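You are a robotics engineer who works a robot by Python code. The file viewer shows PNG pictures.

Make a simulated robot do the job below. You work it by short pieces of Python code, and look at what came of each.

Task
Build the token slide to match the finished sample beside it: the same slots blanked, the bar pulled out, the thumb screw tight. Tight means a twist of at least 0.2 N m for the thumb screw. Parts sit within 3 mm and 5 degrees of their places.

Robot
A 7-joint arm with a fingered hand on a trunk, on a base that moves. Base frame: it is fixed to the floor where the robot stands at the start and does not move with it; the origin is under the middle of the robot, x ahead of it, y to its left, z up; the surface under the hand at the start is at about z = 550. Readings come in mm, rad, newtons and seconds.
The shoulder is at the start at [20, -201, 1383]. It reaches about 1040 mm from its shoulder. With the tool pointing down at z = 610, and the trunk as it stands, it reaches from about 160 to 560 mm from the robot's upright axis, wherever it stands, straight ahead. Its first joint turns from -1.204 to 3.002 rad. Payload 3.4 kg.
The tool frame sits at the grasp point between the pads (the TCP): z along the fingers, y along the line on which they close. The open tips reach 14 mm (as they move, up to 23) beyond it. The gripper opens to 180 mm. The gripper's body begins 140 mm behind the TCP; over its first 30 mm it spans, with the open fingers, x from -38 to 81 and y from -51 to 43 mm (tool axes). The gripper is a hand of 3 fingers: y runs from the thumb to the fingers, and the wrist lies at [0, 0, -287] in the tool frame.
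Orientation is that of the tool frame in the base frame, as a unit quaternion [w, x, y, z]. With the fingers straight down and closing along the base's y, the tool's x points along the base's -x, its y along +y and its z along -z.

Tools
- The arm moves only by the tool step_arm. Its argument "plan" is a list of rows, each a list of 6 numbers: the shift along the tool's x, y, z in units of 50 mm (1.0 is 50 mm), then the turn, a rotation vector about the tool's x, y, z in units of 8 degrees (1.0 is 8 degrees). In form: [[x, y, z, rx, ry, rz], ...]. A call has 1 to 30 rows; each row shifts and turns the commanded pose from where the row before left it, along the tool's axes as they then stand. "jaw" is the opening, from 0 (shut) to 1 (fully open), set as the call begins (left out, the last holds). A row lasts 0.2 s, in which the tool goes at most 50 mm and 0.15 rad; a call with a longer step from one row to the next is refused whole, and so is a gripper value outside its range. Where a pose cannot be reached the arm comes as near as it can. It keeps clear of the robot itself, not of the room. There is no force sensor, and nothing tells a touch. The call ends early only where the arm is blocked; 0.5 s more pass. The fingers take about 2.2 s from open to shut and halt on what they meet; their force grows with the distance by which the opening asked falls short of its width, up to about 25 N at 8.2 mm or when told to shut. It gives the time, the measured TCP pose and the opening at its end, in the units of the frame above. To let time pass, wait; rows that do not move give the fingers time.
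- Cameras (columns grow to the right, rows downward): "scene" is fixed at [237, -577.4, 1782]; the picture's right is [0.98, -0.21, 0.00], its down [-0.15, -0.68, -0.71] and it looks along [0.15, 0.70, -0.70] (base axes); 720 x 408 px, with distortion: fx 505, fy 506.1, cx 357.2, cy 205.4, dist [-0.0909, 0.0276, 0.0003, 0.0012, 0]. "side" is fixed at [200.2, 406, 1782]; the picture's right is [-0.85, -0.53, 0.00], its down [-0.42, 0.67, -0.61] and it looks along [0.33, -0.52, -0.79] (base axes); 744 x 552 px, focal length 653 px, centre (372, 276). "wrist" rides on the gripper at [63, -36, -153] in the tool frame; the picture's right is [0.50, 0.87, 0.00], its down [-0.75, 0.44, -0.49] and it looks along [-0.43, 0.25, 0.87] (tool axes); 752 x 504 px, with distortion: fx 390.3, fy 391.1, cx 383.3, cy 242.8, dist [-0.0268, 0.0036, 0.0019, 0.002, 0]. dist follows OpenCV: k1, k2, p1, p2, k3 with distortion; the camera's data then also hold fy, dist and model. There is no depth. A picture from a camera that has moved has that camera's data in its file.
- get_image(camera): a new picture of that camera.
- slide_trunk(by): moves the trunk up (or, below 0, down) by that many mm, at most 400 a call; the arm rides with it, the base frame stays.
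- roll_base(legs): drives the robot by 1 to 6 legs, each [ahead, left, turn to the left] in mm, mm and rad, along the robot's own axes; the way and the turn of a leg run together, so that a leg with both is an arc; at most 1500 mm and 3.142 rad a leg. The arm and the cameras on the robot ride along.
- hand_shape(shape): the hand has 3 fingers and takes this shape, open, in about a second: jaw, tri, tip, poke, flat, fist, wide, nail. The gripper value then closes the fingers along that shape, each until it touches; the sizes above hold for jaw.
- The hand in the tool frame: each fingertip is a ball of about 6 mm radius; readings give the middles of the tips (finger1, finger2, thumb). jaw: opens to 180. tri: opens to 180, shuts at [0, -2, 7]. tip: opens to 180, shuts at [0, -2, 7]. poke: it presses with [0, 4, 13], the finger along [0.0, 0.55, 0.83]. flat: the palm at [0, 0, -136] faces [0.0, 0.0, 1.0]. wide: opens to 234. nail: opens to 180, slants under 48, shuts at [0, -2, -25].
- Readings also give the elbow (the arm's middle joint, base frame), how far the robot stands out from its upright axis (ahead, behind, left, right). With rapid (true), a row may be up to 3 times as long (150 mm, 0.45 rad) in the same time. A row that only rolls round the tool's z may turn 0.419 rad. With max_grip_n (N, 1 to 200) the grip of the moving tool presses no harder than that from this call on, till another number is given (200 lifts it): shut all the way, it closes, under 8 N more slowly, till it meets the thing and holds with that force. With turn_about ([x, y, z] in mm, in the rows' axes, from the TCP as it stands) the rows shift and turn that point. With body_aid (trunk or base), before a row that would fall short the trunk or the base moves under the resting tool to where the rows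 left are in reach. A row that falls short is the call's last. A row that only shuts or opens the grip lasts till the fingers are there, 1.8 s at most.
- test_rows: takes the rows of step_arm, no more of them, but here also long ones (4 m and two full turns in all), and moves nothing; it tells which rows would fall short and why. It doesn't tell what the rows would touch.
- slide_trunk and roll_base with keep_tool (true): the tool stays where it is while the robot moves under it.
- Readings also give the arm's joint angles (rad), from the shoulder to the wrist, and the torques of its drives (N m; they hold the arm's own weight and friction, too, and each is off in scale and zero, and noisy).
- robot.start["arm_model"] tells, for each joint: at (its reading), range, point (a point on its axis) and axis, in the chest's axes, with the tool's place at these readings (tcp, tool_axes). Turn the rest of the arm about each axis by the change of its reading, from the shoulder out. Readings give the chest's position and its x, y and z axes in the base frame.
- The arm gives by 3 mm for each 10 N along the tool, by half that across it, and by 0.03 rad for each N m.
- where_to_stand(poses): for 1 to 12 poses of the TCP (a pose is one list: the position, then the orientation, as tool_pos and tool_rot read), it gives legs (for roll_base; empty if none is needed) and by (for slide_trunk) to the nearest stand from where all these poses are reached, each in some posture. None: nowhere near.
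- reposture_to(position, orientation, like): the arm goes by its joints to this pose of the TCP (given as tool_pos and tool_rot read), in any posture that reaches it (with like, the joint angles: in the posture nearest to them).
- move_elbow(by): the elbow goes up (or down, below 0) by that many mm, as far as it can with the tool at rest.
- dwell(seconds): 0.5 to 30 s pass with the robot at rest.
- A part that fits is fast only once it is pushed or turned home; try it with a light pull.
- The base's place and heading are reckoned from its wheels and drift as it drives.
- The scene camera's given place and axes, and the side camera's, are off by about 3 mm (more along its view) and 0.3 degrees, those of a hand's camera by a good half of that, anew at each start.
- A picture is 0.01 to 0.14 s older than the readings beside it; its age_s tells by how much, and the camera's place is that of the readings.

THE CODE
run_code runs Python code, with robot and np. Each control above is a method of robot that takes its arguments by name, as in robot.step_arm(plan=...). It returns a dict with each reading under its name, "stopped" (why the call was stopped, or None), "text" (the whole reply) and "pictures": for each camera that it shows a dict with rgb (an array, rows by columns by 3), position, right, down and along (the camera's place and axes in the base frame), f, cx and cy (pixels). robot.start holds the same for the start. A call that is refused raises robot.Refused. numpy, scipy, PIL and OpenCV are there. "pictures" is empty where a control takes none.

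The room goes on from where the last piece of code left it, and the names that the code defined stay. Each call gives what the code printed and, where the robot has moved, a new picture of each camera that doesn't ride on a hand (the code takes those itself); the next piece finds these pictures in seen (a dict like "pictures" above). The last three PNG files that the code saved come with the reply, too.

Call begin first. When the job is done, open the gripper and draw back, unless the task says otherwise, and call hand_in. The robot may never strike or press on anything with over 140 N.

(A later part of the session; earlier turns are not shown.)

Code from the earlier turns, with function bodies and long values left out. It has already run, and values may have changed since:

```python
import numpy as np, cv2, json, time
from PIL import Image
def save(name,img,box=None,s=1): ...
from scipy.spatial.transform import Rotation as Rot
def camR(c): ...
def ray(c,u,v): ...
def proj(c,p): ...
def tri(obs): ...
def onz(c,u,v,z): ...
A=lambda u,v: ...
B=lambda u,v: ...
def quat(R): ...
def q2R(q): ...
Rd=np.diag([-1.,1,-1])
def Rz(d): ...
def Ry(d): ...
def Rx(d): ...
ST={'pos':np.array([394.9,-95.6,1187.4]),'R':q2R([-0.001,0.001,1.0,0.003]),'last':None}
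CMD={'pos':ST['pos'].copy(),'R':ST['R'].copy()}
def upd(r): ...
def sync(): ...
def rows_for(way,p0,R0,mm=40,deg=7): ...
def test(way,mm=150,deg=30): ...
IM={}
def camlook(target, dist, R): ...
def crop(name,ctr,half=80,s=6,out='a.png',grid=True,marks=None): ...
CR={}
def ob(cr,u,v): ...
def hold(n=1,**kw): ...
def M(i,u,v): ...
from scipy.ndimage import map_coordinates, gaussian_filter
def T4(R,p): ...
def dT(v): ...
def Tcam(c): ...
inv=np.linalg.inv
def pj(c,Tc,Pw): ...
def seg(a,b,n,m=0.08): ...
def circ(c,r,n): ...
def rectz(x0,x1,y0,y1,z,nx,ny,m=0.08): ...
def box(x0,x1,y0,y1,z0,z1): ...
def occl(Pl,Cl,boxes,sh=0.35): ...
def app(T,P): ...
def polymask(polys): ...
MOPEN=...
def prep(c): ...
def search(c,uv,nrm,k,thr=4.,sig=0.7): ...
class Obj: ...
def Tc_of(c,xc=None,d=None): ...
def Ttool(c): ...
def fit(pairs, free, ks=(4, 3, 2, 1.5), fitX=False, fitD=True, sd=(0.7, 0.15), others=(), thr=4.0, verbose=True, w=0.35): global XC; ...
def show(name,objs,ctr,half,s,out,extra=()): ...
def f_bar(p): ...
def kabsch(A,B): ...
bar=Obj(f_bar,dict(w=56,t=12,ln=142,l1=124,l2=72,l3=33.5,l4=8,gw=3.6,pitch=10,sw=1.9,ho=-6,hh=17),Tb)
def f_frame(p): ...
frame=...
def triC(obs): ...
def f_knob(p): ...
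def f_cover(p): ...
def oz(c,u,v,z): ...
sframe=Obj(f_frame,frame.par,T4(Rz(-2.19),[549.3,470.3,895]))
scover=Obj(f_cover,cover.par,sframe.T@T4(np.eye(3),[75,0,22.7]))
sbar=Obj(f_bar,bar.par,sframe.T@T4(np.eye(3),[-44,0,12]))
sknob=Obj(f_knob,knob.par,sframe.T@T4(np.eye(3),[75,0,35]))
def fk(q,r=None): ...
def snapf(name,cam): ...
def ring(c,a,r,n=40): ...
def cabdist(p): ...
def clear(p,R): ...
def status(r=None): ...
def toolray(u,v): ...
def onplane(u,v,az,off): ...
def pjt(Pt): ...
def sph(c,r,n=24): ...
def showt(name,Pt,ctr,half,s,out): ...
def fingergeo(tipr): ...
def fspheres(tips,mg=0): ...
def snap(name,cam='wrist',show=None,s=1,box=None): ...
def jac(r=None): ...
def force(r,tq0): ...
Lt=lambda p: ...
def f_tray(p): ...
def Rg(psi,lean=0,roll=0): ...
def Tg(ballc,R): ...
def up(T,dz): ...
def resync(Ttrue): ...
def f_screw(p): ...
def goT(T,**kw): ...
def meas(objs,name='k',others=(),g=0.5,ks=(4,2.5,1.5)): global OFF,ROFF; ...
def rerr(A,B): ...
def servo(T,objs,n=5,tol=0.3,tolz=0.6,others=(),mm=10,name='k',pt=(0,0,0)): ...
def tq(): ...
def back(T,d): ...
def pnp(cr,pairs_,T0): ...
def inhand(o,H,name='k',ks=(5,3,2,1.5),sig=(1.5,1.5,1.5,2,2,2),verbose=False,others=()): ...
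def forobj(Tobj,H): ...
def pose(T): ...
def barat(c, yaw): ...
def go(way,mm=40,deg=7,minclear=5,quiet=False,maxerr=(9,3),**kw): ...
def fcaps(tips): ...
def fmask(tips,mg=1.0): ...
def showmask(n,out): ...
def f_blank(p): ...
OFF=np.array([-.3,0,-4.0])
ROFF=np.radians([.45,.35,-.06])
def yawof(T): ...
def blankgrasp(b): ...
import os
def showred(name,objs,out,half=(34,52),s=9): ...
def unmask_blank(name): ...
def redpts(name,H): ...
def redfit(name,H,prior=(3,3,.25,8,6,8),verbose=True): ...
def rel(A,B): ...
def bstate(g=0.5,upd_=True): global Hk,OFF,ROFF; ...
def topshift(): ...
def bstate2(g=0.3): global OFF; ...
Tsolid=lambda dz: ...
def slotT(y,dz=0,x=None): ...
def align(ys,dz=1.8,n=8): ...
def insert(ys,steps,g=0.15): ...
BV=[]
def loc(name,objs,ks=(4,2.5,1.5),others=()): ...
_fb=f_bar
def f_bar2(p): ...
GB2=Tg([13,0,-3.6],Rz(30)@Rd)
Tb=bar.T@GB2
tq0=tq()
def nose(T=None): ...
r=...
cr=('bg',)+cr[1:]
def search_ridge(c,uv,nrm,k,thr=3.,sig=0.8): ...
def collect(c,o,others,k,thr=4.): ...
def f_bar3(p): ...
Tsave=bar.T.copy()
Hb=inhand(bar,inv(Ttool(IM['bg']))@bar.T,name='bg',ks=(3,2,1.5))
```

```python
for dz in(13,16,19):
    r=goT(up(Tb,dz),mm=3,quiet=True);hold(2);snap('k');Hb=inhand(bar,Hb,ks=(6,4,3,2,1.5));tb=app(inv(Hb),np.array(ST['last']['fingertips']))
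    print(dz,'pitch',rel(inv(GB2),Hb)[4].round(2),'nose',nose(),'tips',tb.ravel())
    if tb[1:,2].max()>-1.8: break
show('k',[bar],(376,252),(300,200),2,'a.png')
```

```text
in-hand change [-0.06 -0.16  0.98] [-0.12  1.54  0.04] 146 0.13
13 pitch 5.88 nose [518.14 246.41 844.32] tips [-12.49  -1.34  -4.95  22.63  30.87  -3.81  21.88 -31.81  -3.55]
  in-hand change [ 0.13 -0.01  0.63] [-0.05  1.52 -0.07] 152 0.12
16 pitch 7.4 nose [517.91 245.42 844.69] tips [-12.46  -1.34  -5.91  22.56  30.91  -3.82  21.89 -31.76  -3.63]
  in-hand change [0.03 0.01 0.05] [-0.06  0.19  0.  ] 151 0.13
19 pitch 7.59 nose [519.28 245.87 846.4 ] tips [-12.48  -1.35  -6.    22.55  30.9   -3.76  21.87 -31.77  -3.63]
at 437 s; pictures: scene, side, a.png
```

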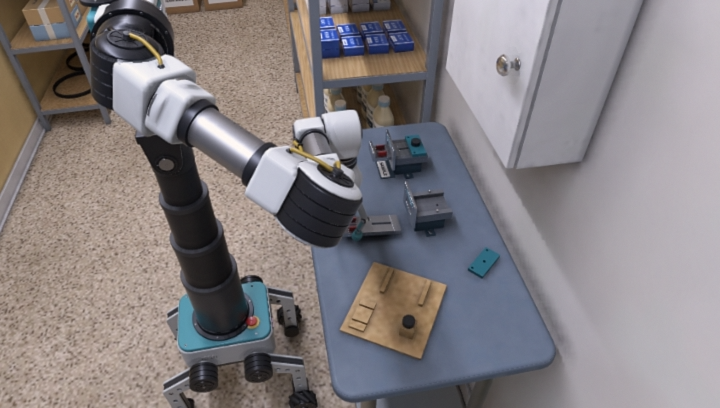

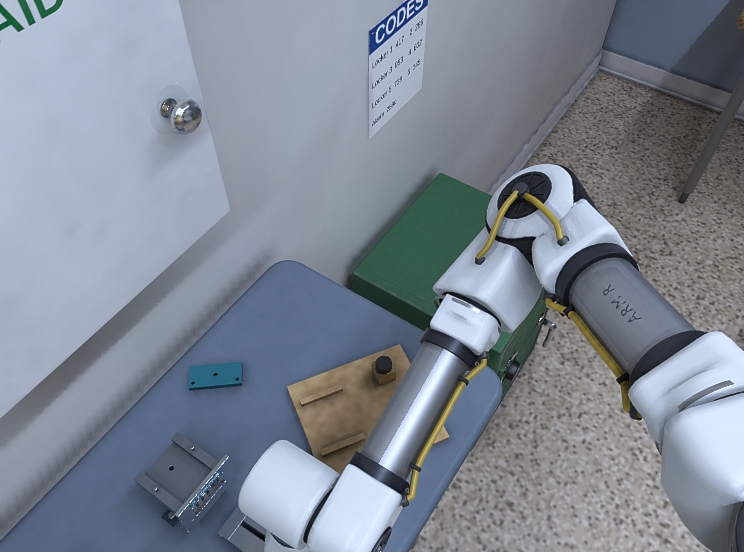

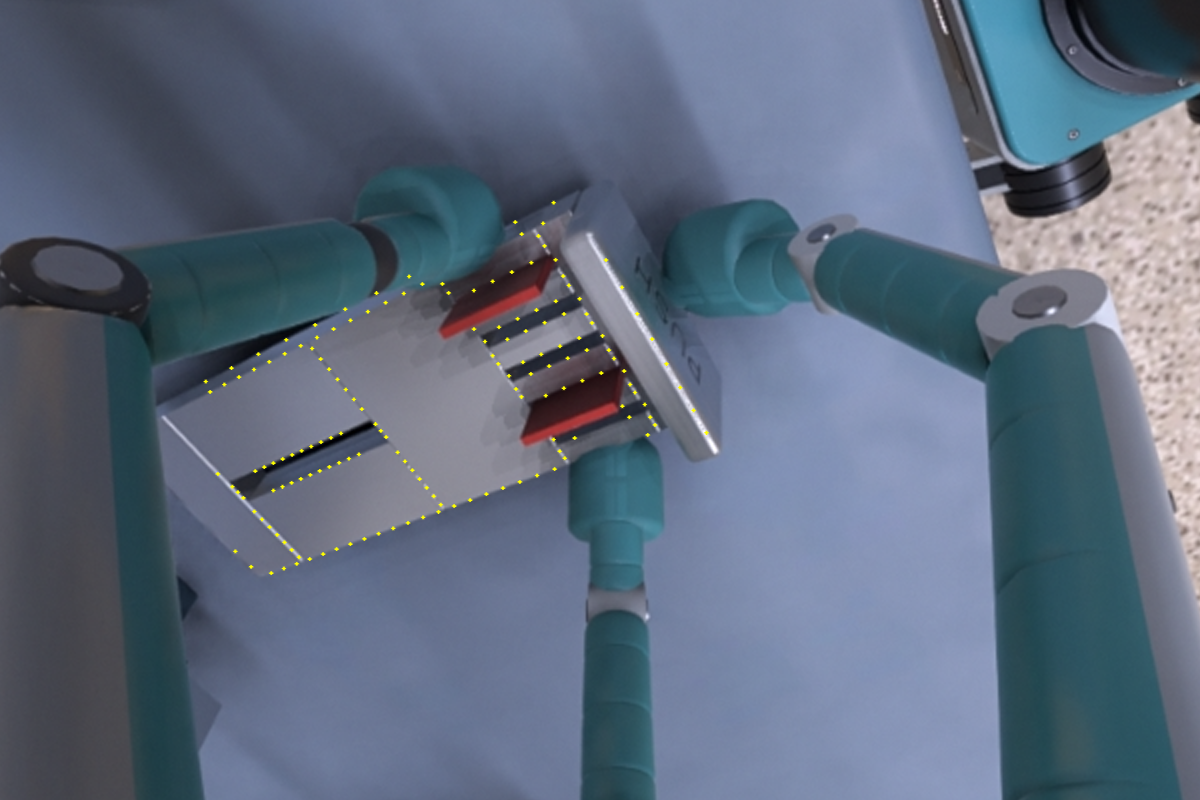

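```python
Tlev=T4(Rz(-2.1),[376,255,868])
goT(forobj(Tlev,Hb),mm=5,deg=2);snap('k');Hb=inhand(bar,Hb)
for i in range(4):
    r=hold(10);snap('k');Hb=inhand(bar,Hb);tb=app(inv(Hb),np.array(r['fingertips']))
    print(r['t'],'pitch',rel(inv(GB2),Hb)[4].round(2),'nose in hand',nose(Hb),'tips',tb.ravel())
```

```text
t 438.2 pos [377.4 253.8 868.2] err [ 0.31 -1.87 -5.3 ] rerr [ 0.18  0.4  -0.02] w 54.2 q [ 1.2   0.85 -2.    2.33  0.74 -1.29 -0.41] elb [ 270.  -86. 1271.] stop None
  in-hand change [ 0.02 -0.05  0.32] [-0.25  0.54  0.  ] 153 0.14
  in-hand change [-0.1  -0.13  0.46] [-0.03  1.03  0.24] 151 0.14
440.2 pitch 9.16 nose in hand [-117.97  -69.93   28.61] tips [-13.48  -1.06  -8.85  22.87  31.01  -3.77  21.94 -31.67  -3.97]
  in-hand change [-0.03  0.04  0.08] [ 0.05  0.07 -0.1 ] 151 0.13
442.3 pitch 9.23 nose in hand [-117.81  -70.09   28.68] tips [-13.44  -1.14  -8.95  22.85  31.    -3.85  22.03 -31.67  -4.01]
  in-hand change [0.03 0.18 0.15] [ 0.02  0.25 -0.28] 148 0.13
444.4 pitch 9.48 nose in hand [-117.47  -70.5    29.15] tips [-12.36  -2.01  -8.89  22.69  30.93  -3.91  22.18 -31.74  -4.05]
  in-hand change [ 0.18 -0.13  0.4 ] [-0.05  1.16  0.19] 151 0.15
446.5 pitch 10.64 nose in hand [-117.31  -70.04   31.61] tips [-12.01  -1.83  -8.26  22.69  31.    -3.83  21.98 -31.68  -4.03]
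at 447 s; pictures: scene, side
```

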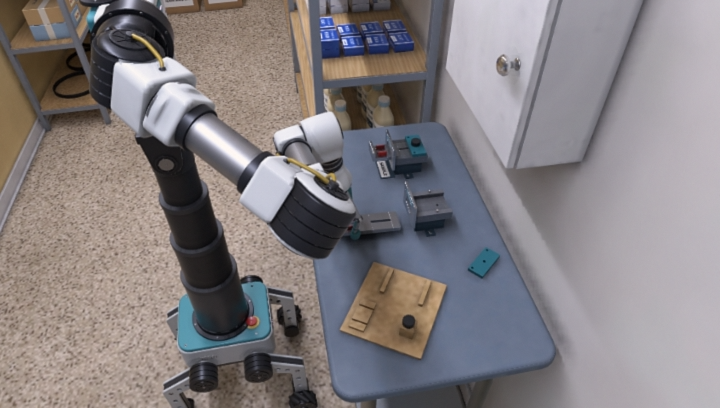

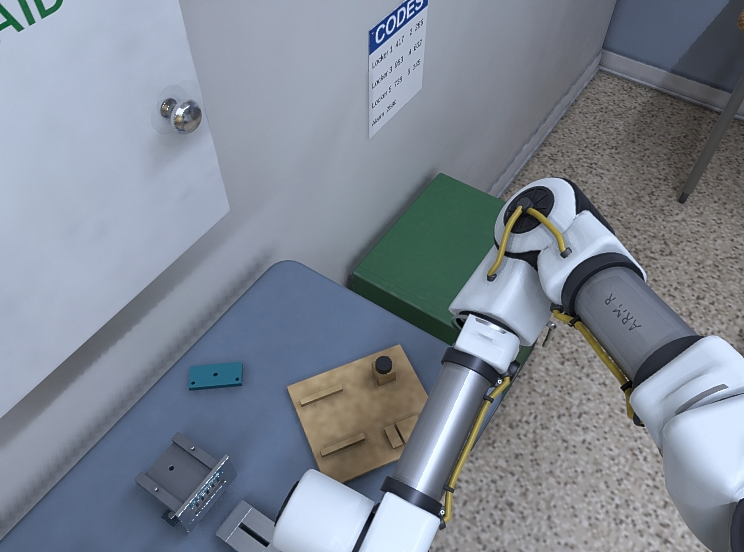

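```python
goT(up(Tb,[0,3,22]),mm=4,deg=2,quiet=True);snap('k');Hb=inhand(bar,Hb);print(nose())
tq0=tq()
for dz in(16,10,5,2,0.5):
    r=goT(up(Tb,[0,3,dz]),mm=3,quiet=True);snap('k');Hb=inhand(bar,Hb,ks=(9,6,4,3,2,1.5),sig=(2,2,3,2,4,2));print(dz,rel(np.eye(4),bar.T),force(r,tq0))
r=hold(3,max_grip_n=5);r=hold(3,jaw=0.40);print(r['fingertips']);r=hold(2,jaw=0.5);print(r['fingertips'])
goT(up(Tb,[0,3,45]),mm=8,quiet=True);snap('k')
T0=bar.T.copy();bar.T=T4(Rz(yawof(T0)),[*T0[:2,3],850.4])
fit([('k',bar)],{bar:([3,3,.2,.05,.05,3],{})},ks=(9,6,4,3,2,1.5),fitD=True,sd=(.6,.1))
show('k',[bar],(376,252),(300,200),2,'a.png')
```

```text
in-hand change [ 0.02  0.05 -0.01] [ 0.16  0.21 -0.05] 154 0.15
[518.55 249.44 844.29]
  in-hand change [-0.24 -0.1  -0.54] [ 0.08 -2.35  0.24] 153 0.13
16 [377.6  251.55 869.78   0.05   7.97  -1.06] [1.76 0.86 0.02]
  in-hand change [-0.25  0.12 -0.83] [ 0.13 -2.12 -0.12] 147 0.14
10 [377.73 251.32 864.51   0.09   5.86  -1.3 ] [ 0.09 -0.38  2.45]
  in-hand change [-0.21 -0.03 -1.23] [ 0.05 -3.01  0.15] 150 0.14
5 [376.18 251.81 856.74   0.17   2.81  -1.05] [ 0.45 -0.14  2.11]
  in-hand change [-0.17  0.02 -0.76] [-0.05 -1.81  0.21] 150 0.12
2 [376.57 250.51 853.79   0.26   1.29  -0.89] [0.64 0.14 0.2 ]
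  in-hand change [-0.08  0.09 -0.24] [-0.14 -0.82 -0.25] 150 0.13
0.5 [375.78 251.35 851.21   0.12   0.72  -1.22] [ 0.34 -0.35  2.19]
[[36.4, 20.9, 6.8], [-37.1, 22.0, 6.9], [0.1, -42.4, 6.9]]
[[43.4, 26.7, 7.4], [-44.1, 24.2, 6.4], [0.7, -50.9, 7.3]]
n 192 med|r| 0.116
 pose [376.69 250.41 850.39] rpy [ 0.    0.   -0.58] sig [0.6  0.6  0.19 0.05 0.05 0.12]
at 458 s; pictures: scene, side, a.png
```

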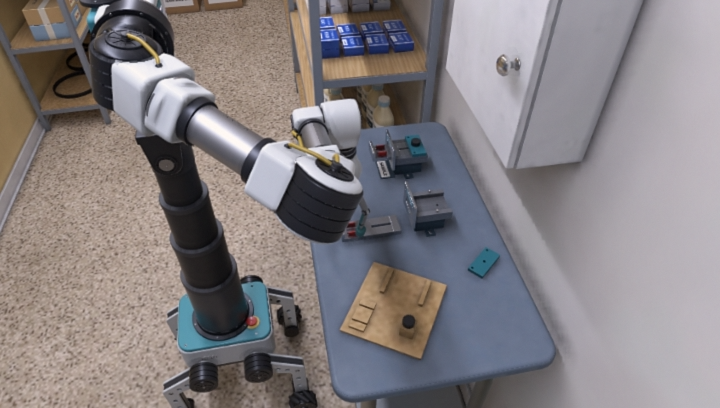

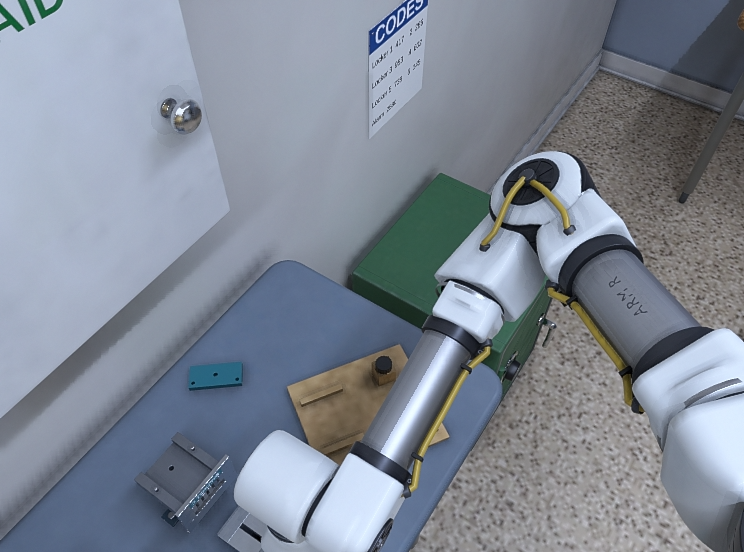

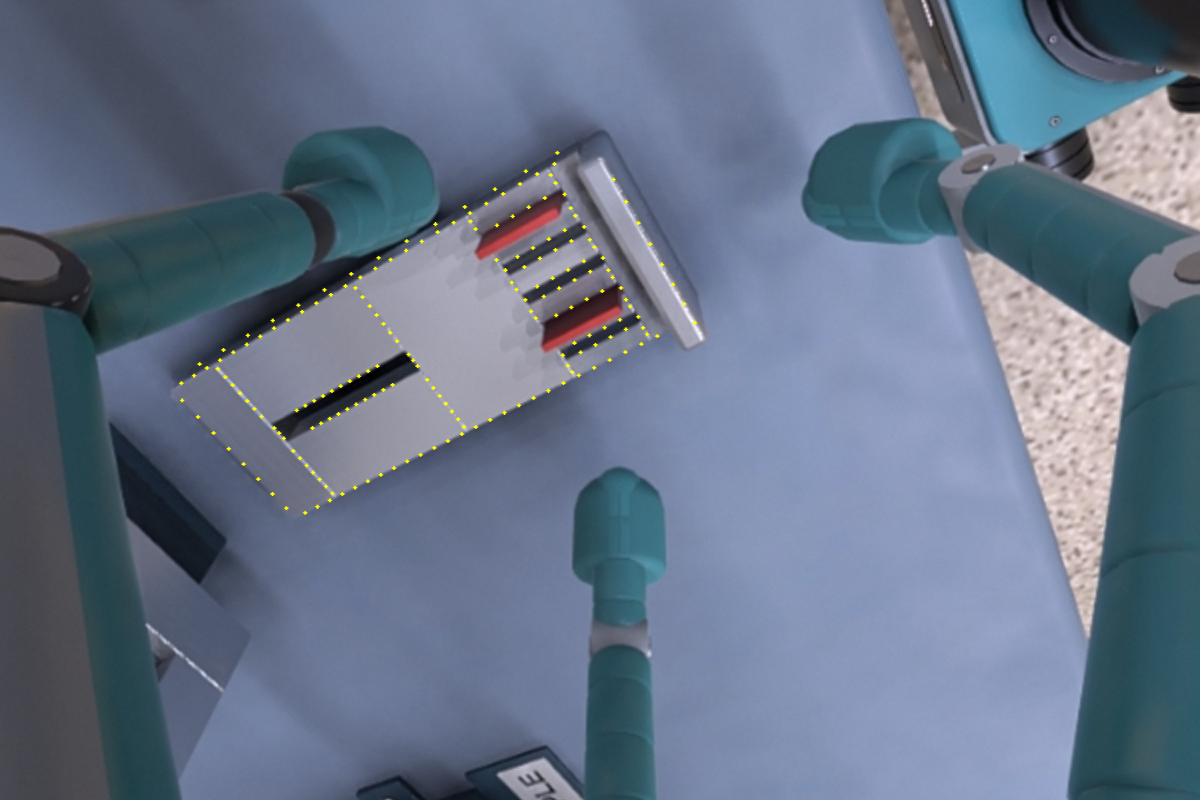

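```python
GB2=Tg([25.5,0,-3.8],Rz(30)@Rd);Tb=bar.T@GB2
goT(up(Tb,25),jaw=0.48,mm=15,quiet=True)
servo(up(Tb,10),[bar],n=3,tol=.5,mm=6)
goT(up(Tb,5),mm=6,quiet=True);tq0=tq()
for dz in(2.5,1,0,-.5):
    r=goT(up(Tb,dz),mm=4,quiet=True);T_=meas([bar],g=.3 if dz>1 else 0);f=force(r,tq0);print(dz,(inv(bar.T)@T_)[:3,3],f,ST['n'])
    if f[2]>2.5 or (inv(bar.T)@T_)[2,3]<3.3:break
r=hold(8,jaw=0.0,max_grip_n=6);print(r['t'],r['gripper_width'],r['fingertips'],force(r,tq0))
snap('k');Hb=inhand(bar,inv(GB2),ks=(8,5,3,2,1.5),sig=(3,3,1,2,2,2))
r=hold(4,max_grip_n=12);snap('k');Hb=inhand(bar,Hb,ks=(9,6,4,3,2,1.5),sig=(4,3,1,2,2,2));print('tips in bar',app(inv(Hb),np.array(r['fingertips'])).ravel())
for dz in(4,8,12,15):
    r=goT(up(Tb,dz),mm=2,quiet=True);snap('k');Hb=inhand(bar,Hb,ks=(9,6,4,3,2,1.5),sig=(3,3,2,2,3,2));print(dz,'pitch',rel(inv(GB2),Hb)[4].round(2),'nose',nose())
for i in range(3):
    r=hold(10);snap('k');Hb=inhand(bar,Hb);tb=app(inv(Hb),np.array(r['fingertips']))
    print(r['t'],'pitch',rel(inv(GB2),Hb)[4].round(2),'nose in hand',nose(Hb),'tips',tb.ravel())
show('k',[bar],(376,252),(300,200),2,'a.png')
```

```text
servo [-0.11 -0.97 -0.85] [ 0.19 -0.34  0.19] (186, np.float64(0.12))
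  servo [-0.74  0.51 -0.91] [ 0.21 -0.3   0.18] (187, np.float64(0.12))
  servo [ 0.38  0.35 -0.02] [-0.22 -0.17  0.21] (191, np.float64(0.13))
2.5 [25.14  0.2   7.1 ] [-0.04 -0.01  0.1 ] (183, np.float64(0.14))
1 [25.54  0.31  4.03] [ 1.09  1.14 -1.43] (185, np.float64(0.13))
0 [24.73  0.15  3.92] [ 0.09 -0.13  1.57] (188, np.float64(0.13))
-0.5 [24.92  0.38  3.7 ] [ 1.23  0.96 -0.48] (188, np.float64(0.13))
469.1 63.0 [[31.6, 18.2, 7.5], [-32.4, 18.6, 6.1], [0.1, -38.4, 7.6]] [-0.84  1.59  0.26]
  in-hand change [ 2.59  0.35 -0.26] [-0.01  0.09 -0.07] 170 0.15
  in-hand change [2.98 0.33 0.06] [ 0.07 -0.02 -0.36] 165 0.13
tips in bar [-12.08  -0.33  -2.51  37.45  31.44  -3.67  39.04 -31.88  -2.41]
  in-hand change [1.   0.1  0.38] [ 0.14  1.27 -0.58] 160 0.15
4 pitch 1.34 nose [526.24 246.15 844.96]
  in-hand change [ 0.19  0.09 -0.35] [-0.41  0.41  0.  ] 163 0.14
8 pitch 1.75 nose [524.29 246.62 846.36]
  in-hand change [-0.26 -0.44  0.03] [-0.08 -0.16  0.45] 163 0.15
12 pitch 1.59 nose [525.2  248.15 851.93]
  in-hand change [ 0.03  0.04 -0.06] [-0.05 -0.01 -0.04] 161 0.14
15 pitch 1.58 nose [524.02 247.24 854.73]
  in-hand change [0.2  0.11 0.24] [-0.09  0.11 -0.49] 160 0.16
475.7 pitch 1.69 nose in hand [-106.25  -63.86   13.4 ] tips [-12.44  -0.52  -3.39  37.73  30.9   -2.06  38.32 -31.32  -1.83]
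  in-hand change [-0.02 -0.12  0.06] [0.01 0.08 0.15] 158 0.14
477.8 pitch 1.77 nose in hand [-106.36  -63.62   13.55] tips [-12.42  -0.37  -3.46  37.84  30.91  -2.07  38.26 -31.31  -1.83]
  in-hand change [-0.01 -0.01  0.04] [-0.01  0.01  0.  ] 158 0.14
479.9 pitch 1.79 nose in hand [-106.34  -63.62   13.54] tips [-12.41  -0.35  -3.5   37.85  30.92  -2.09  38.27 -31.3   -1.86]
at 480 s; pictures: scene, side, a.png
```

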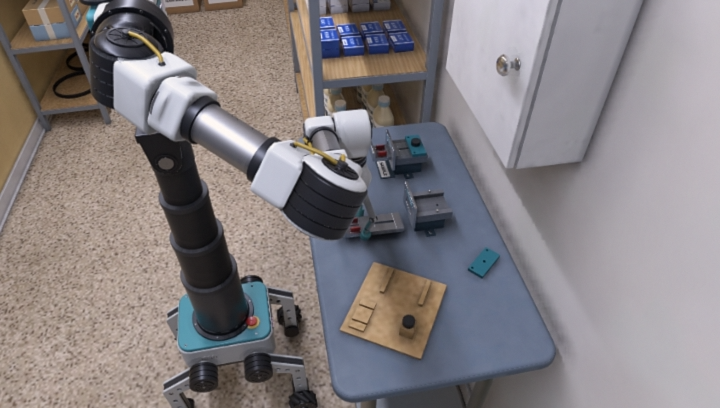

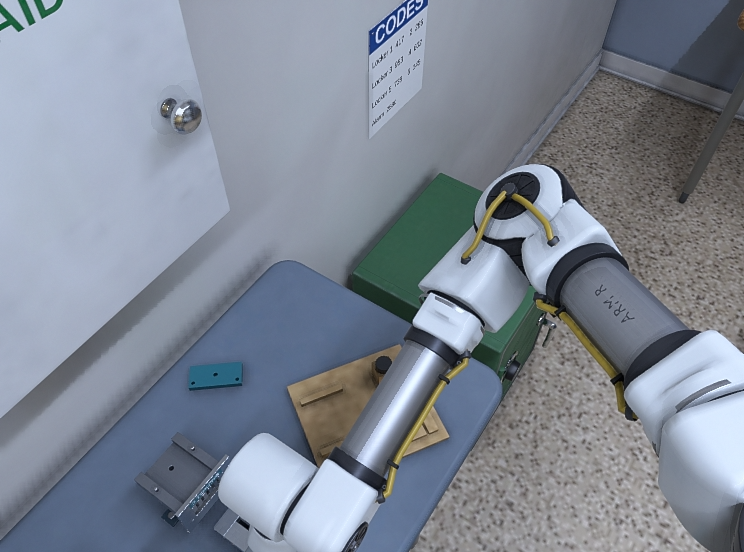

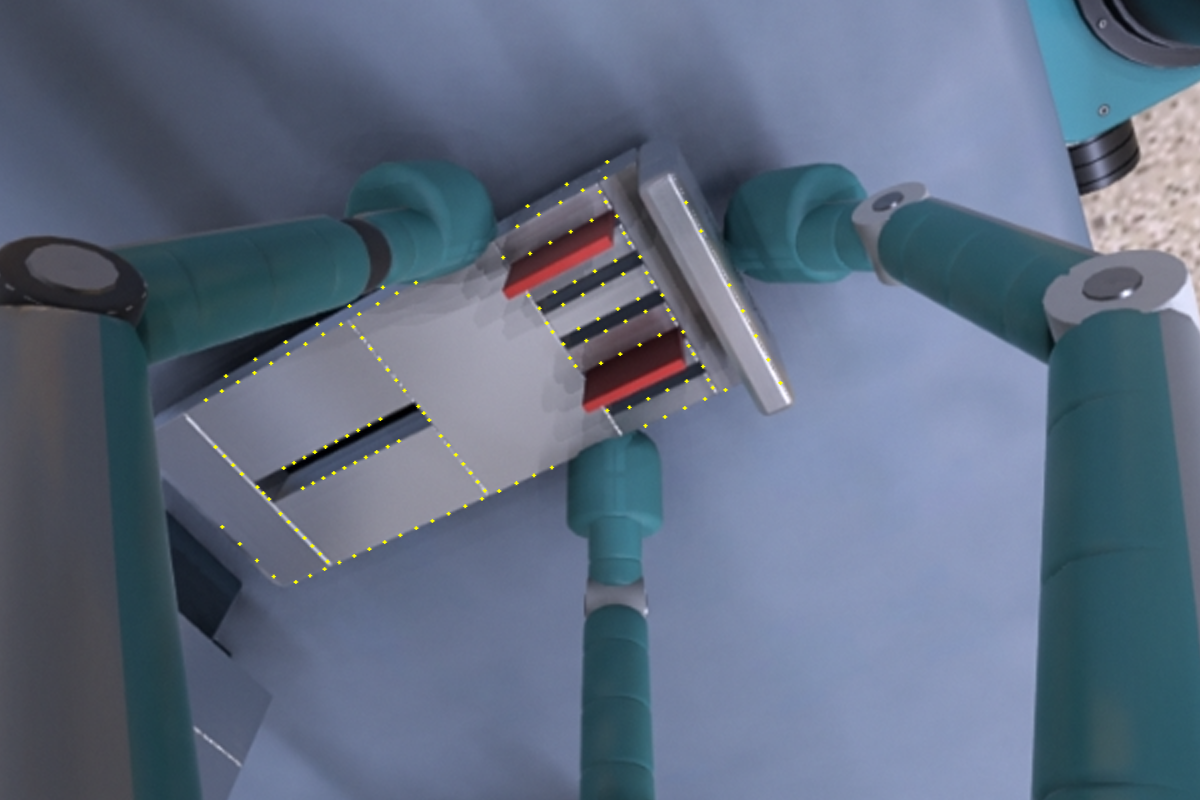

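```python
def barF(x,y=0,z=12.4,pitch=0): return frame.T@T4(np.eye(3),[x+143,y,z-6])@T4(Ry(pitch),[0,0,0])@T4(np.eye(3),[-143,0,6])
SO=[sframe,scover,sbar,sknob]
sbar.fn=_fb;sbar.par=dict(bar.par)
def barstate(g=.5,ks=(4,2.5,1.5)):
    global Hb
    snap('k');c=IM['k'];Hb=inhand(bar,Hb,ks=(5,3,2,1.5),others=[frame]) if False else Hb
    T_=Ttool(c);bar.T=T_@Hb
    T_,n,m=loc('k',[frame],others=[bar],ks=ks);bar.T=T_@Hb
    rr=fit([('k',bar)],{bar:([1,1,1,1,1,1],{})},ks=(5,3,2,1.5),fitD=False,verbose=False,others=[frame]);Hb=inv(T_)@bar.T
    global OFF,ROFF
    if g: OFF=OFF+g*(T_[:3,3]-CMD['pos']-OFF);ROFF=ROFF+g*.5*(Rot.from_matrix(T_[:3,:3]@CMD['R'].T).as_rotvec()-ROFF)
    L=inv(frame.T)@bar.T
    print('  nose',nose(L),'origin',L[:3,3],'rpy',rel(frame.T,bar.T)[3:],'n',n,round(m,2),len(rr),'d',c['d'][:3]);return L
goT(forobj(barF(-162,0,-15),Hb),mm=8,deg=2,quiet=True)
goT(forobj(barF(-160),Hb),mm=10,quiet=True);hold(2);barstate(.3)
show('k',[bar,frame],(230,330),(170,160),3.5,'a.png')
```

```text
nose [-17.05  -1.31   6.32] origin [-160.03   -0.88   12.85] rpy [ 0.2   0.21 -0.18] n 22 0.13 160 d [ 0.05 -1.09  0.29]
at 482 s; pictures: scene, side, a.png
```

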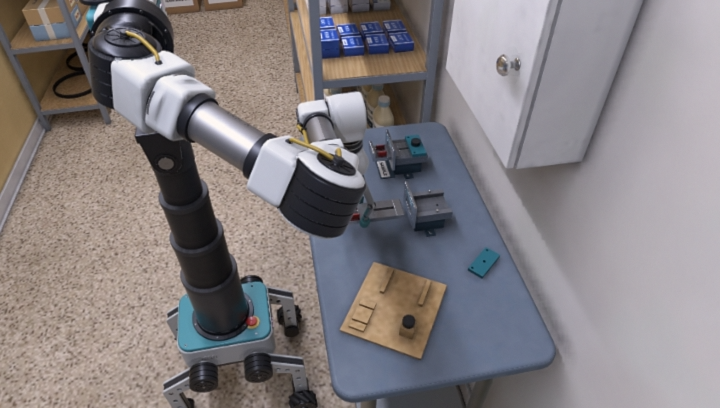

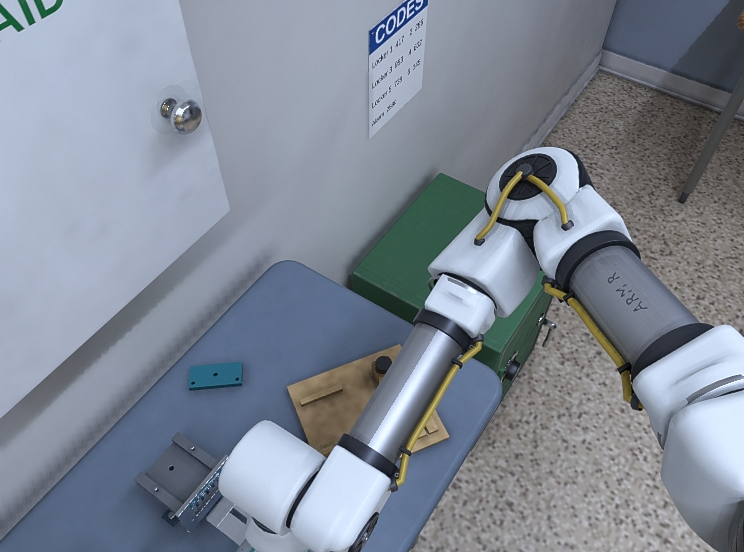

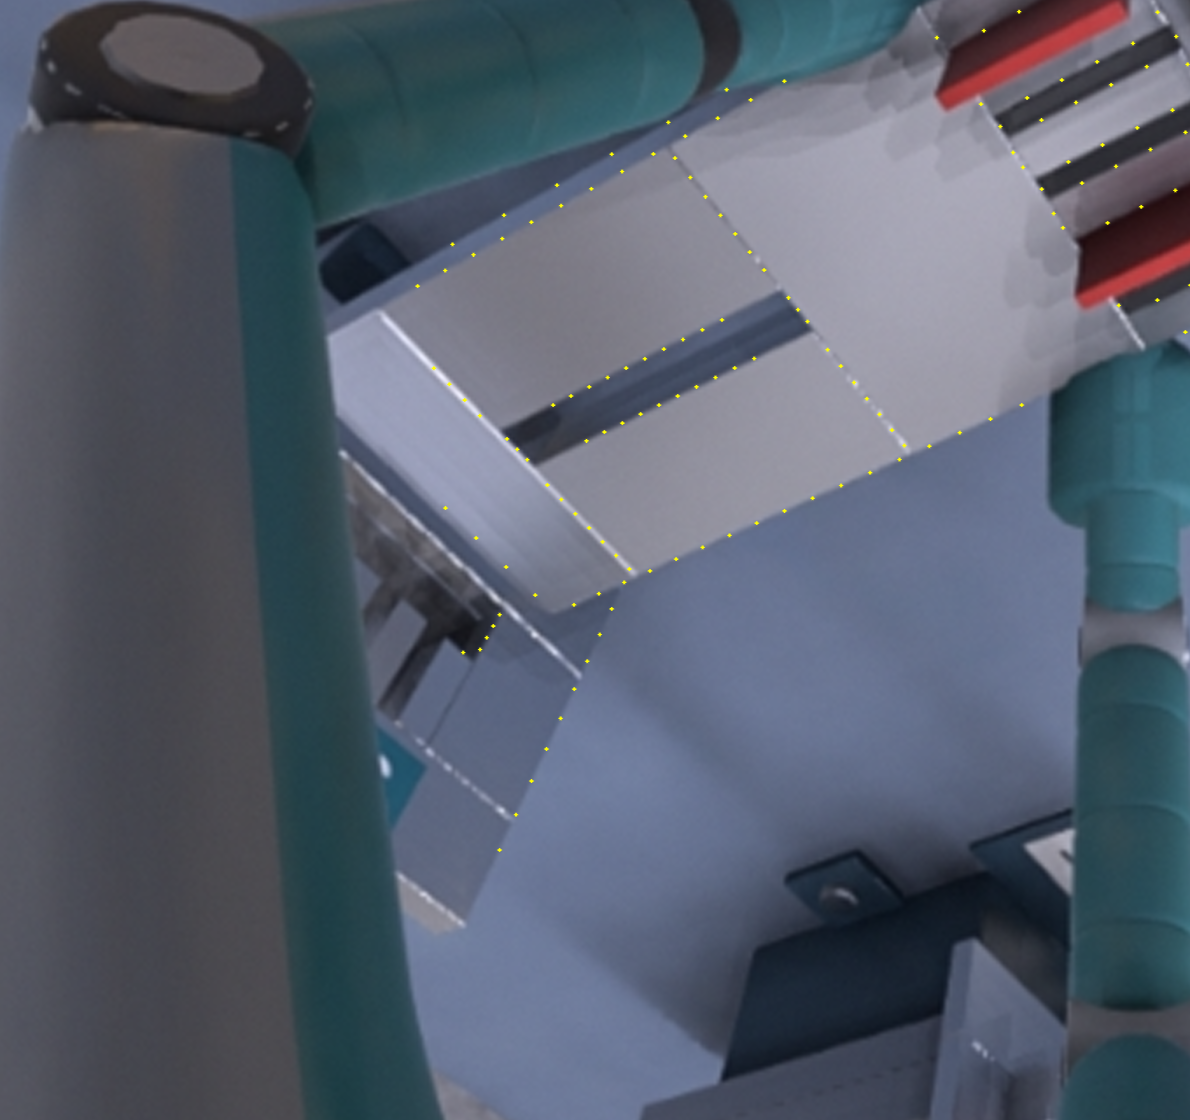

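```python
_ff=f_frame
def f_frame2(p):
    E,B_=_ff(p);W=p['fw']
    return np.vstack([E,seg((0,-W,p['s0']),(0,W,p['s0']),24,.02),seg((0,-W,p['s1']),(0,-30,p['s1']),5),seg((0,30,p['s1']),(0,W,p['s1']),5)]),B_
frame.fn=f_frame2;frame.nridge=34;frame.par.update(s0=0,s1=30)
fit([(n,frame) for n in['f1','f2','v2','b1']],{frame:(None,dict(s0=1,s1=2))},ks=(3,2,1.5),fitD=False)
_snap=snap
FIXM=[None]
def snap(name,cam='wrist',**kw):
    c=_snap(name,cam,**kw)
    if cam=='wrist' and FIXM[0] is not None: c['mask']=(c['mask']&~FIXM[0])
    return c
FIXM[0]=polymask([[(155,240),(260,240),(260,504),(193,504),(177,400),(164,307)]])
barstate(.3)
for i in range(4):
    goT(forobj(barF(-146.5),Hb),mm=6,quiet=True);hold(2);L=barstate(.5)
    if abs(nose(L)[1])<.35 and abs(nose(L)[2]-6.4)<.4: break
show('k',[bar,frame],(230,330),(120,110),5,'a.png')
snap('x2','side');show('x2',[],app(frame.T,np.array([[0,0,6.]]))[0],30,12,'b.png')
snap('x1','scene');show('x1',[],app(frame.T,np.array([[0,0,6.]]))[0],30,12,'c.png');save('b.png',np.hstack([np.array(Image.open(x)) for x in('b.png','c.png')]));os.remove('c.png')
```

```text
n 736 med|r| 0.124
  {'s0': 0.68, 's1': 30.18}
  nose [-16.95  -1.32   6.3 ] origin [-159.93   -0.86   12.79] rpy [ 0.18  0.2  -0.19] n 56 0.13 167 d [-0.04 -1.13  0.36]
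  nose [-3.56  1.45  6.1 ] origin [-146.54    0.53   12.51] rpy [0.18 0.17 0.36] n 59 0.17 164 d [0.08 0.24 0.01]
  nose [-3.6   0.86  5.82] origin [-146.58    0.63   12.34] rpy [0.26 0.21 0.08] n 61 0.16 166 d [0.11 0.17 0.01]
  nose [-3.53  0.49  6.44] origin [-146.52    0.33   12.74] rpy [-0.25  0.12  0.08] n 62 0.18 163 d [0.02 0.7  0.19]
  nose [-4.04  0.12  6.17] origin [-147.04    0.08   12.2 ] rpy [-0.14  0.01  0.02] n 62 0.18 165 d [0.13 0.49 0.18]
at 487 s; pictures: scene, side, a.png, b.png
```

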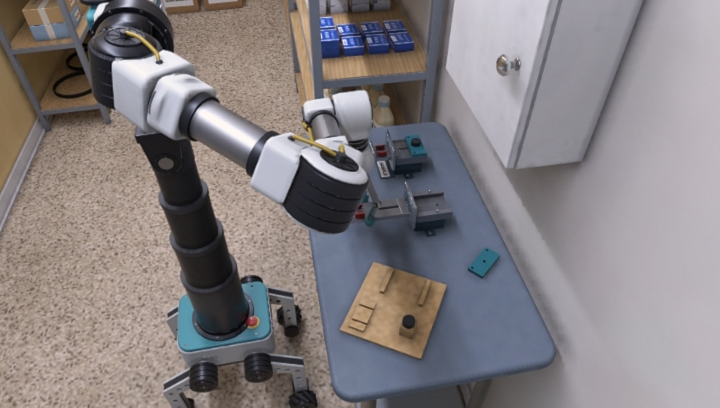

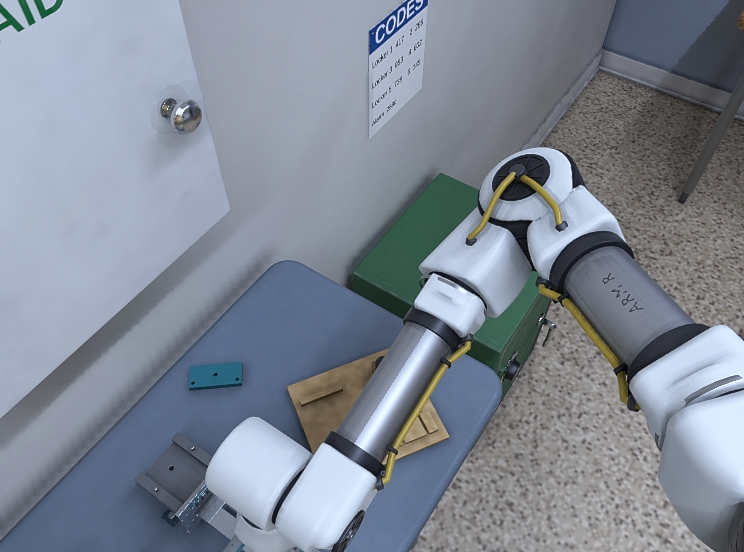

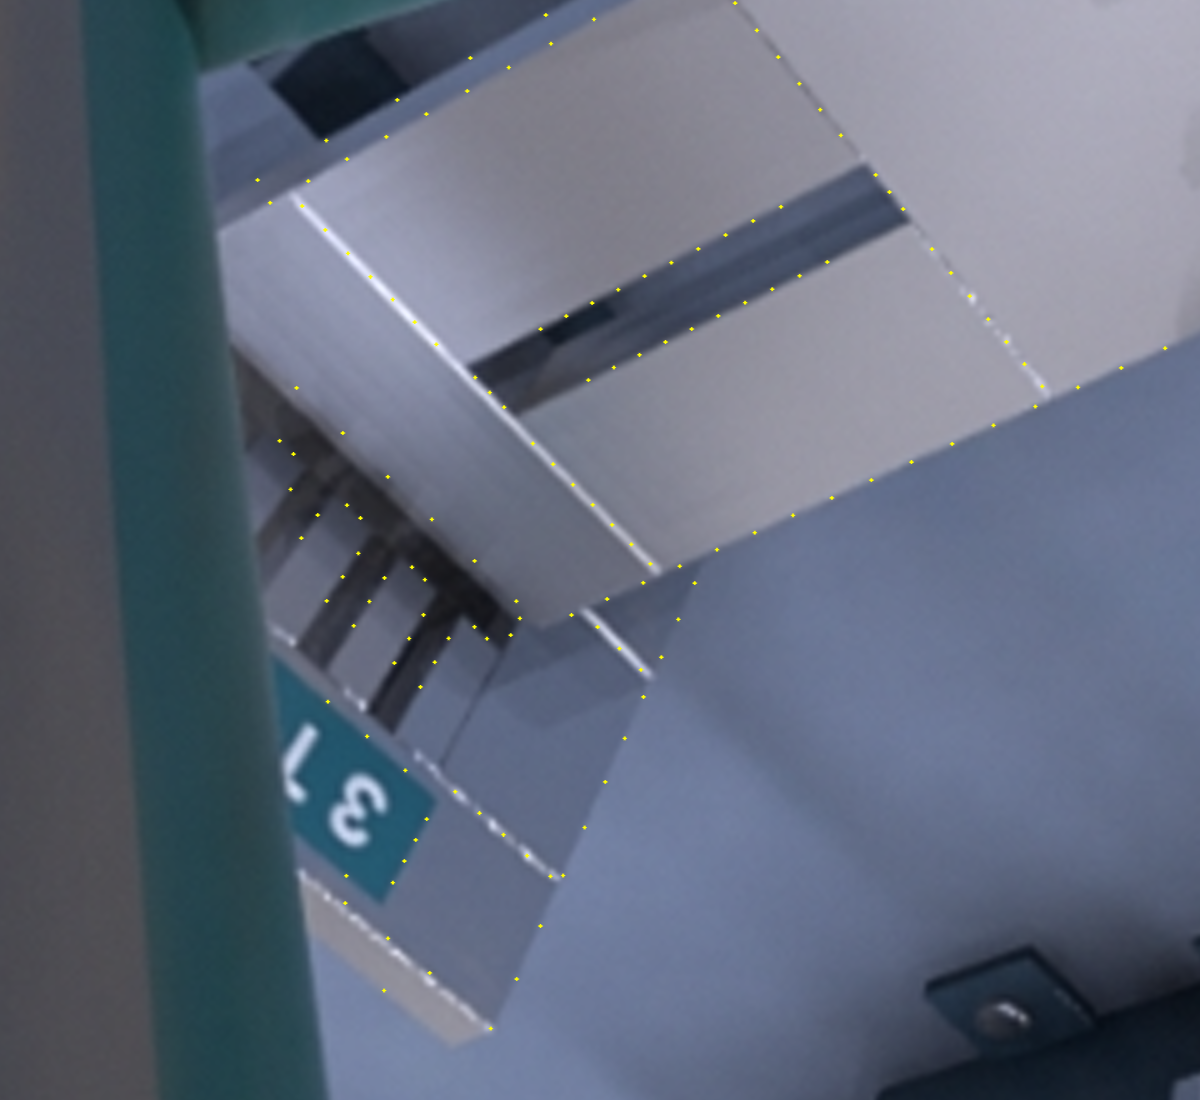

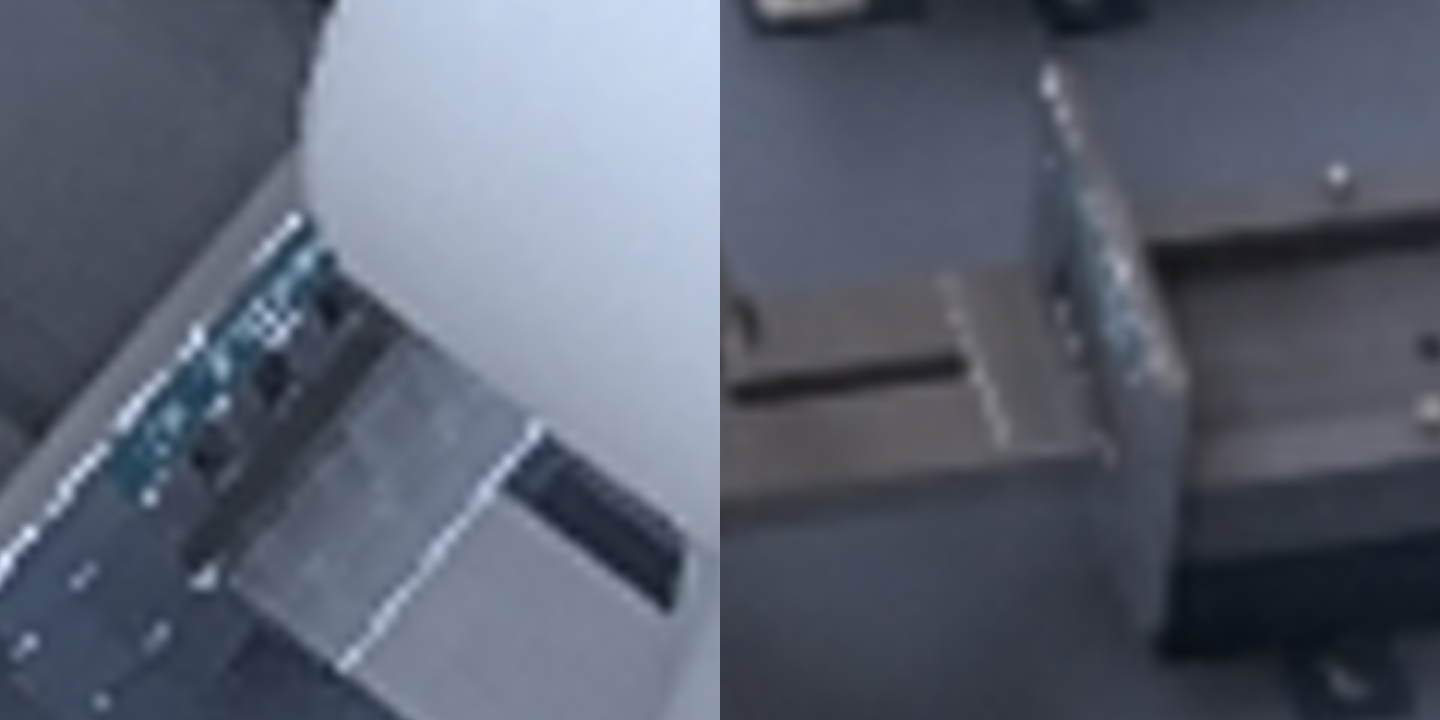

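```python
Hb0=Hb.copy();tq0=None
def feed(xs,z=12.5,fmax=5):
    global tq0
    for x in xs:
        r=goT(forobj(barF(x,0,z),Hb0),mm=3,quiet=True)
        if tq0 is None: tq0=tq()
        f=force(r,tq0);print(x,'F',f,end='');L=barstate(0)
        if f[0]<-fmax or L[0,3]<x-2.5: print('halt');return False
    return True
feed([-145,-143,-141,-139,-137,-134,-130])
show('k',[bar,frame],(230,330),(120,110),4,'a.png')
```

```text
-145 F [-0. -0. -0.]  nose [-3.    0.43  6.4 ] origin [-145.99    0.15   12.66] rpy [-0.23  0.11  0.12] n 64 0.17 163 d [-0.84  0.18 -0.33]
-143 F [ 0.2   0.6  -0.99]  nose [-0.79 -0.41  6.52] origin [-143.78   -0.57   12.75] rpy [-0.3   0.09  0.08] n 67 0.19 165 d [-0.27  0.9   0.18]
-141 F [-0.2  -0.14 -0.29]  nose [ 1.22 -0.42  6.25] origin [-141.78   -0.58   12.31] rpy [-0.22  0.02  0.07] n 66 0.19 164 d [-0.85  0.39 -0.9 ]
-139 F [-0.36  0.28 -0.78]  nose [ 3.2  -0.05  6.07] origin [-139.77   -0.74   12.55] rpy [-0.13  0.19  0.29] n 69 0.17 159 d [0.23 0.39 0.21]
-137 F [-0.51  0.28 -0.63]  nose [ 5.33 -0.1   6.18] origin [-137.64   -0.89   12.86] rpy [-0.17  0.27  0.32] n 72 0.18 159 d [-0.38  0.34  0.43]
-134 F [ 0.5   0.38 -1.1 ]  nose [9.1  0.05 5.61] origin [-133.89   -0.7    11.93] rpy [-0.2   0.13  0.31] n 77 0.18 158 d [ 0.39 -0.13  0.97]
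-130 F [-0.38  0.02 -1.  ]  nose [12.27  0.07  5.59] origin [-130.7    -0.39   12.22] rpy [-0.25  0.25  0.2 ] n 81 0.19 156 d [-0.57  0.68 -0.37]
at 491 s; pictures: scene, side, a.png
```

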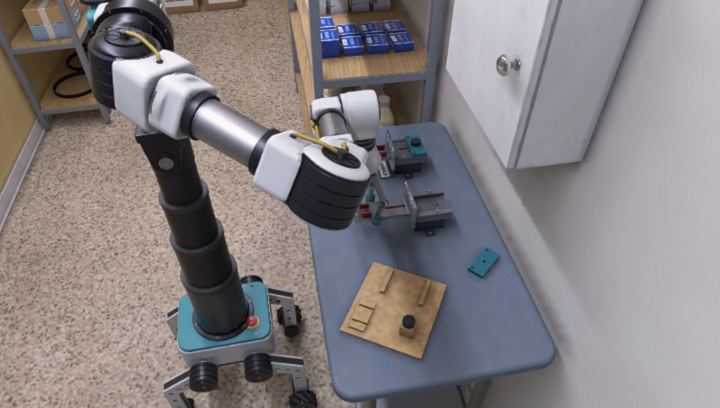

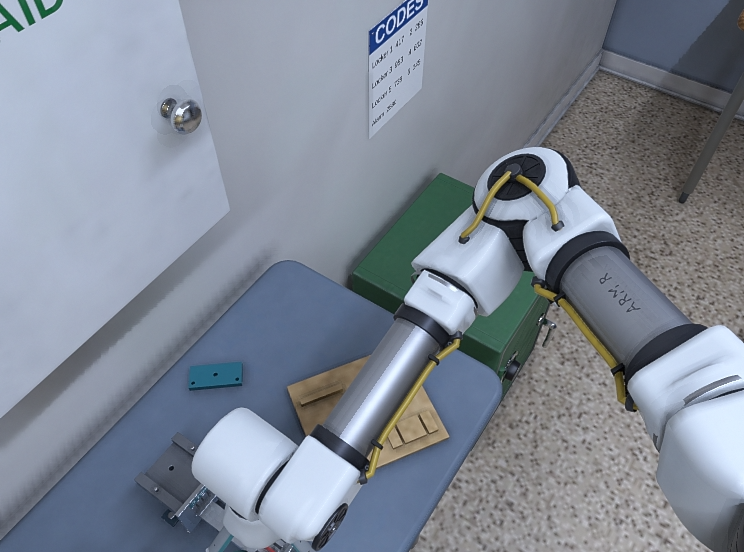

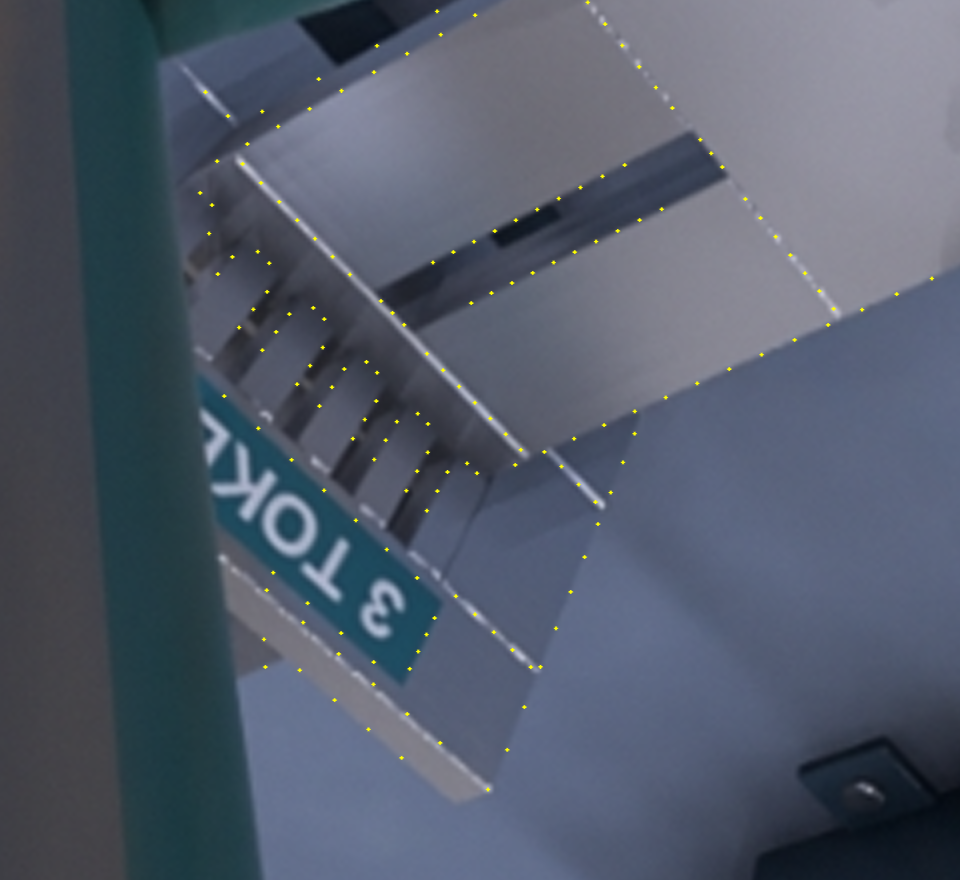

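```python
feed([-123,-115,-107,-99,-91,-83,-76,-70,-65],z=12.4)
show('k',[bar,frame],(330,260),(220,190),2.6,'a.png')
```

```text
-123 F [-1.15  0.67 -1.26]  nose [19.19 -0.04  6.  ] origin [-123.75   -0.45   13.25] rpy [-0.23  0.5   0.17] n 103 0.24 142 d [-0.13 -0.87 -0.25]
-115 F [-1.53  0.8  -0.89]  nose [26.85  0.33  5.37] origin [-116.11   -1.37   12.03] rpy [-0.25  0.27  0.69] n 101 0.2 133 d [0.8  0.84 0.89]
-107 F [-0.81  0.42 -0.45]  nose [35.32 -0.    6.17] origin [-107.69   -1.56   11.71] rpy [-0.31 -0.18  0.63] n 106 0.19 127 d [-1.48  0.25  0.27]
-99 F [-2.32  0.92 -1.09]  nose [43.49  0.58  5.54] origin [-99.51  -1.33  11.37] rpy [-0.1  -0.07  0.77] n 107 0.16 118 d [0.32 0.   0.12]
-91 F [-2.04  0.03 -1.33]  nose [51.74  0.15  5.46] origin [-91.25  -0.46  11.59] rpy [-0.13  0.05  0.25] n 108 0.22 113 d [-0.35  1.71 -0.54]
-83 F [-2.8   1.02 -1.39]  nose [59.48  0.29  5.75] origin [-83.49  -1.2   12.28] rpy [-0.04  0.21  0.6 ] n 136 0.28 106 d [-0.45  0.76  0.06]
-76 F [-2.6   0.59 -1.69]  nose [66.74  0.28  5.61] origin [-76.23  -0.98  12.27] rpy [-0.03  0.26  0.51] n 106 0.15 118 d [0.43 1.96 0.67]
-70 F [-3.11  0.54 -0.52]  nose [72.37  0.44  5.95] origin [-70.61  -1.13  12.19] rpy [0.05 0.1  0.63] n 122 0.22 105 d [ 0.25 -0.09  0.08]
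-65 F [-3.15  1.29 -2.02]  nose [78.08  0.64  5.77] origin [-64.89  -1.07  12.19] rpy [0.05 0.17 0.68] n 124 0.24 105 d [-0.73  0.19 -0.95]
at 500 s; pictures: scene, side, a.png
```

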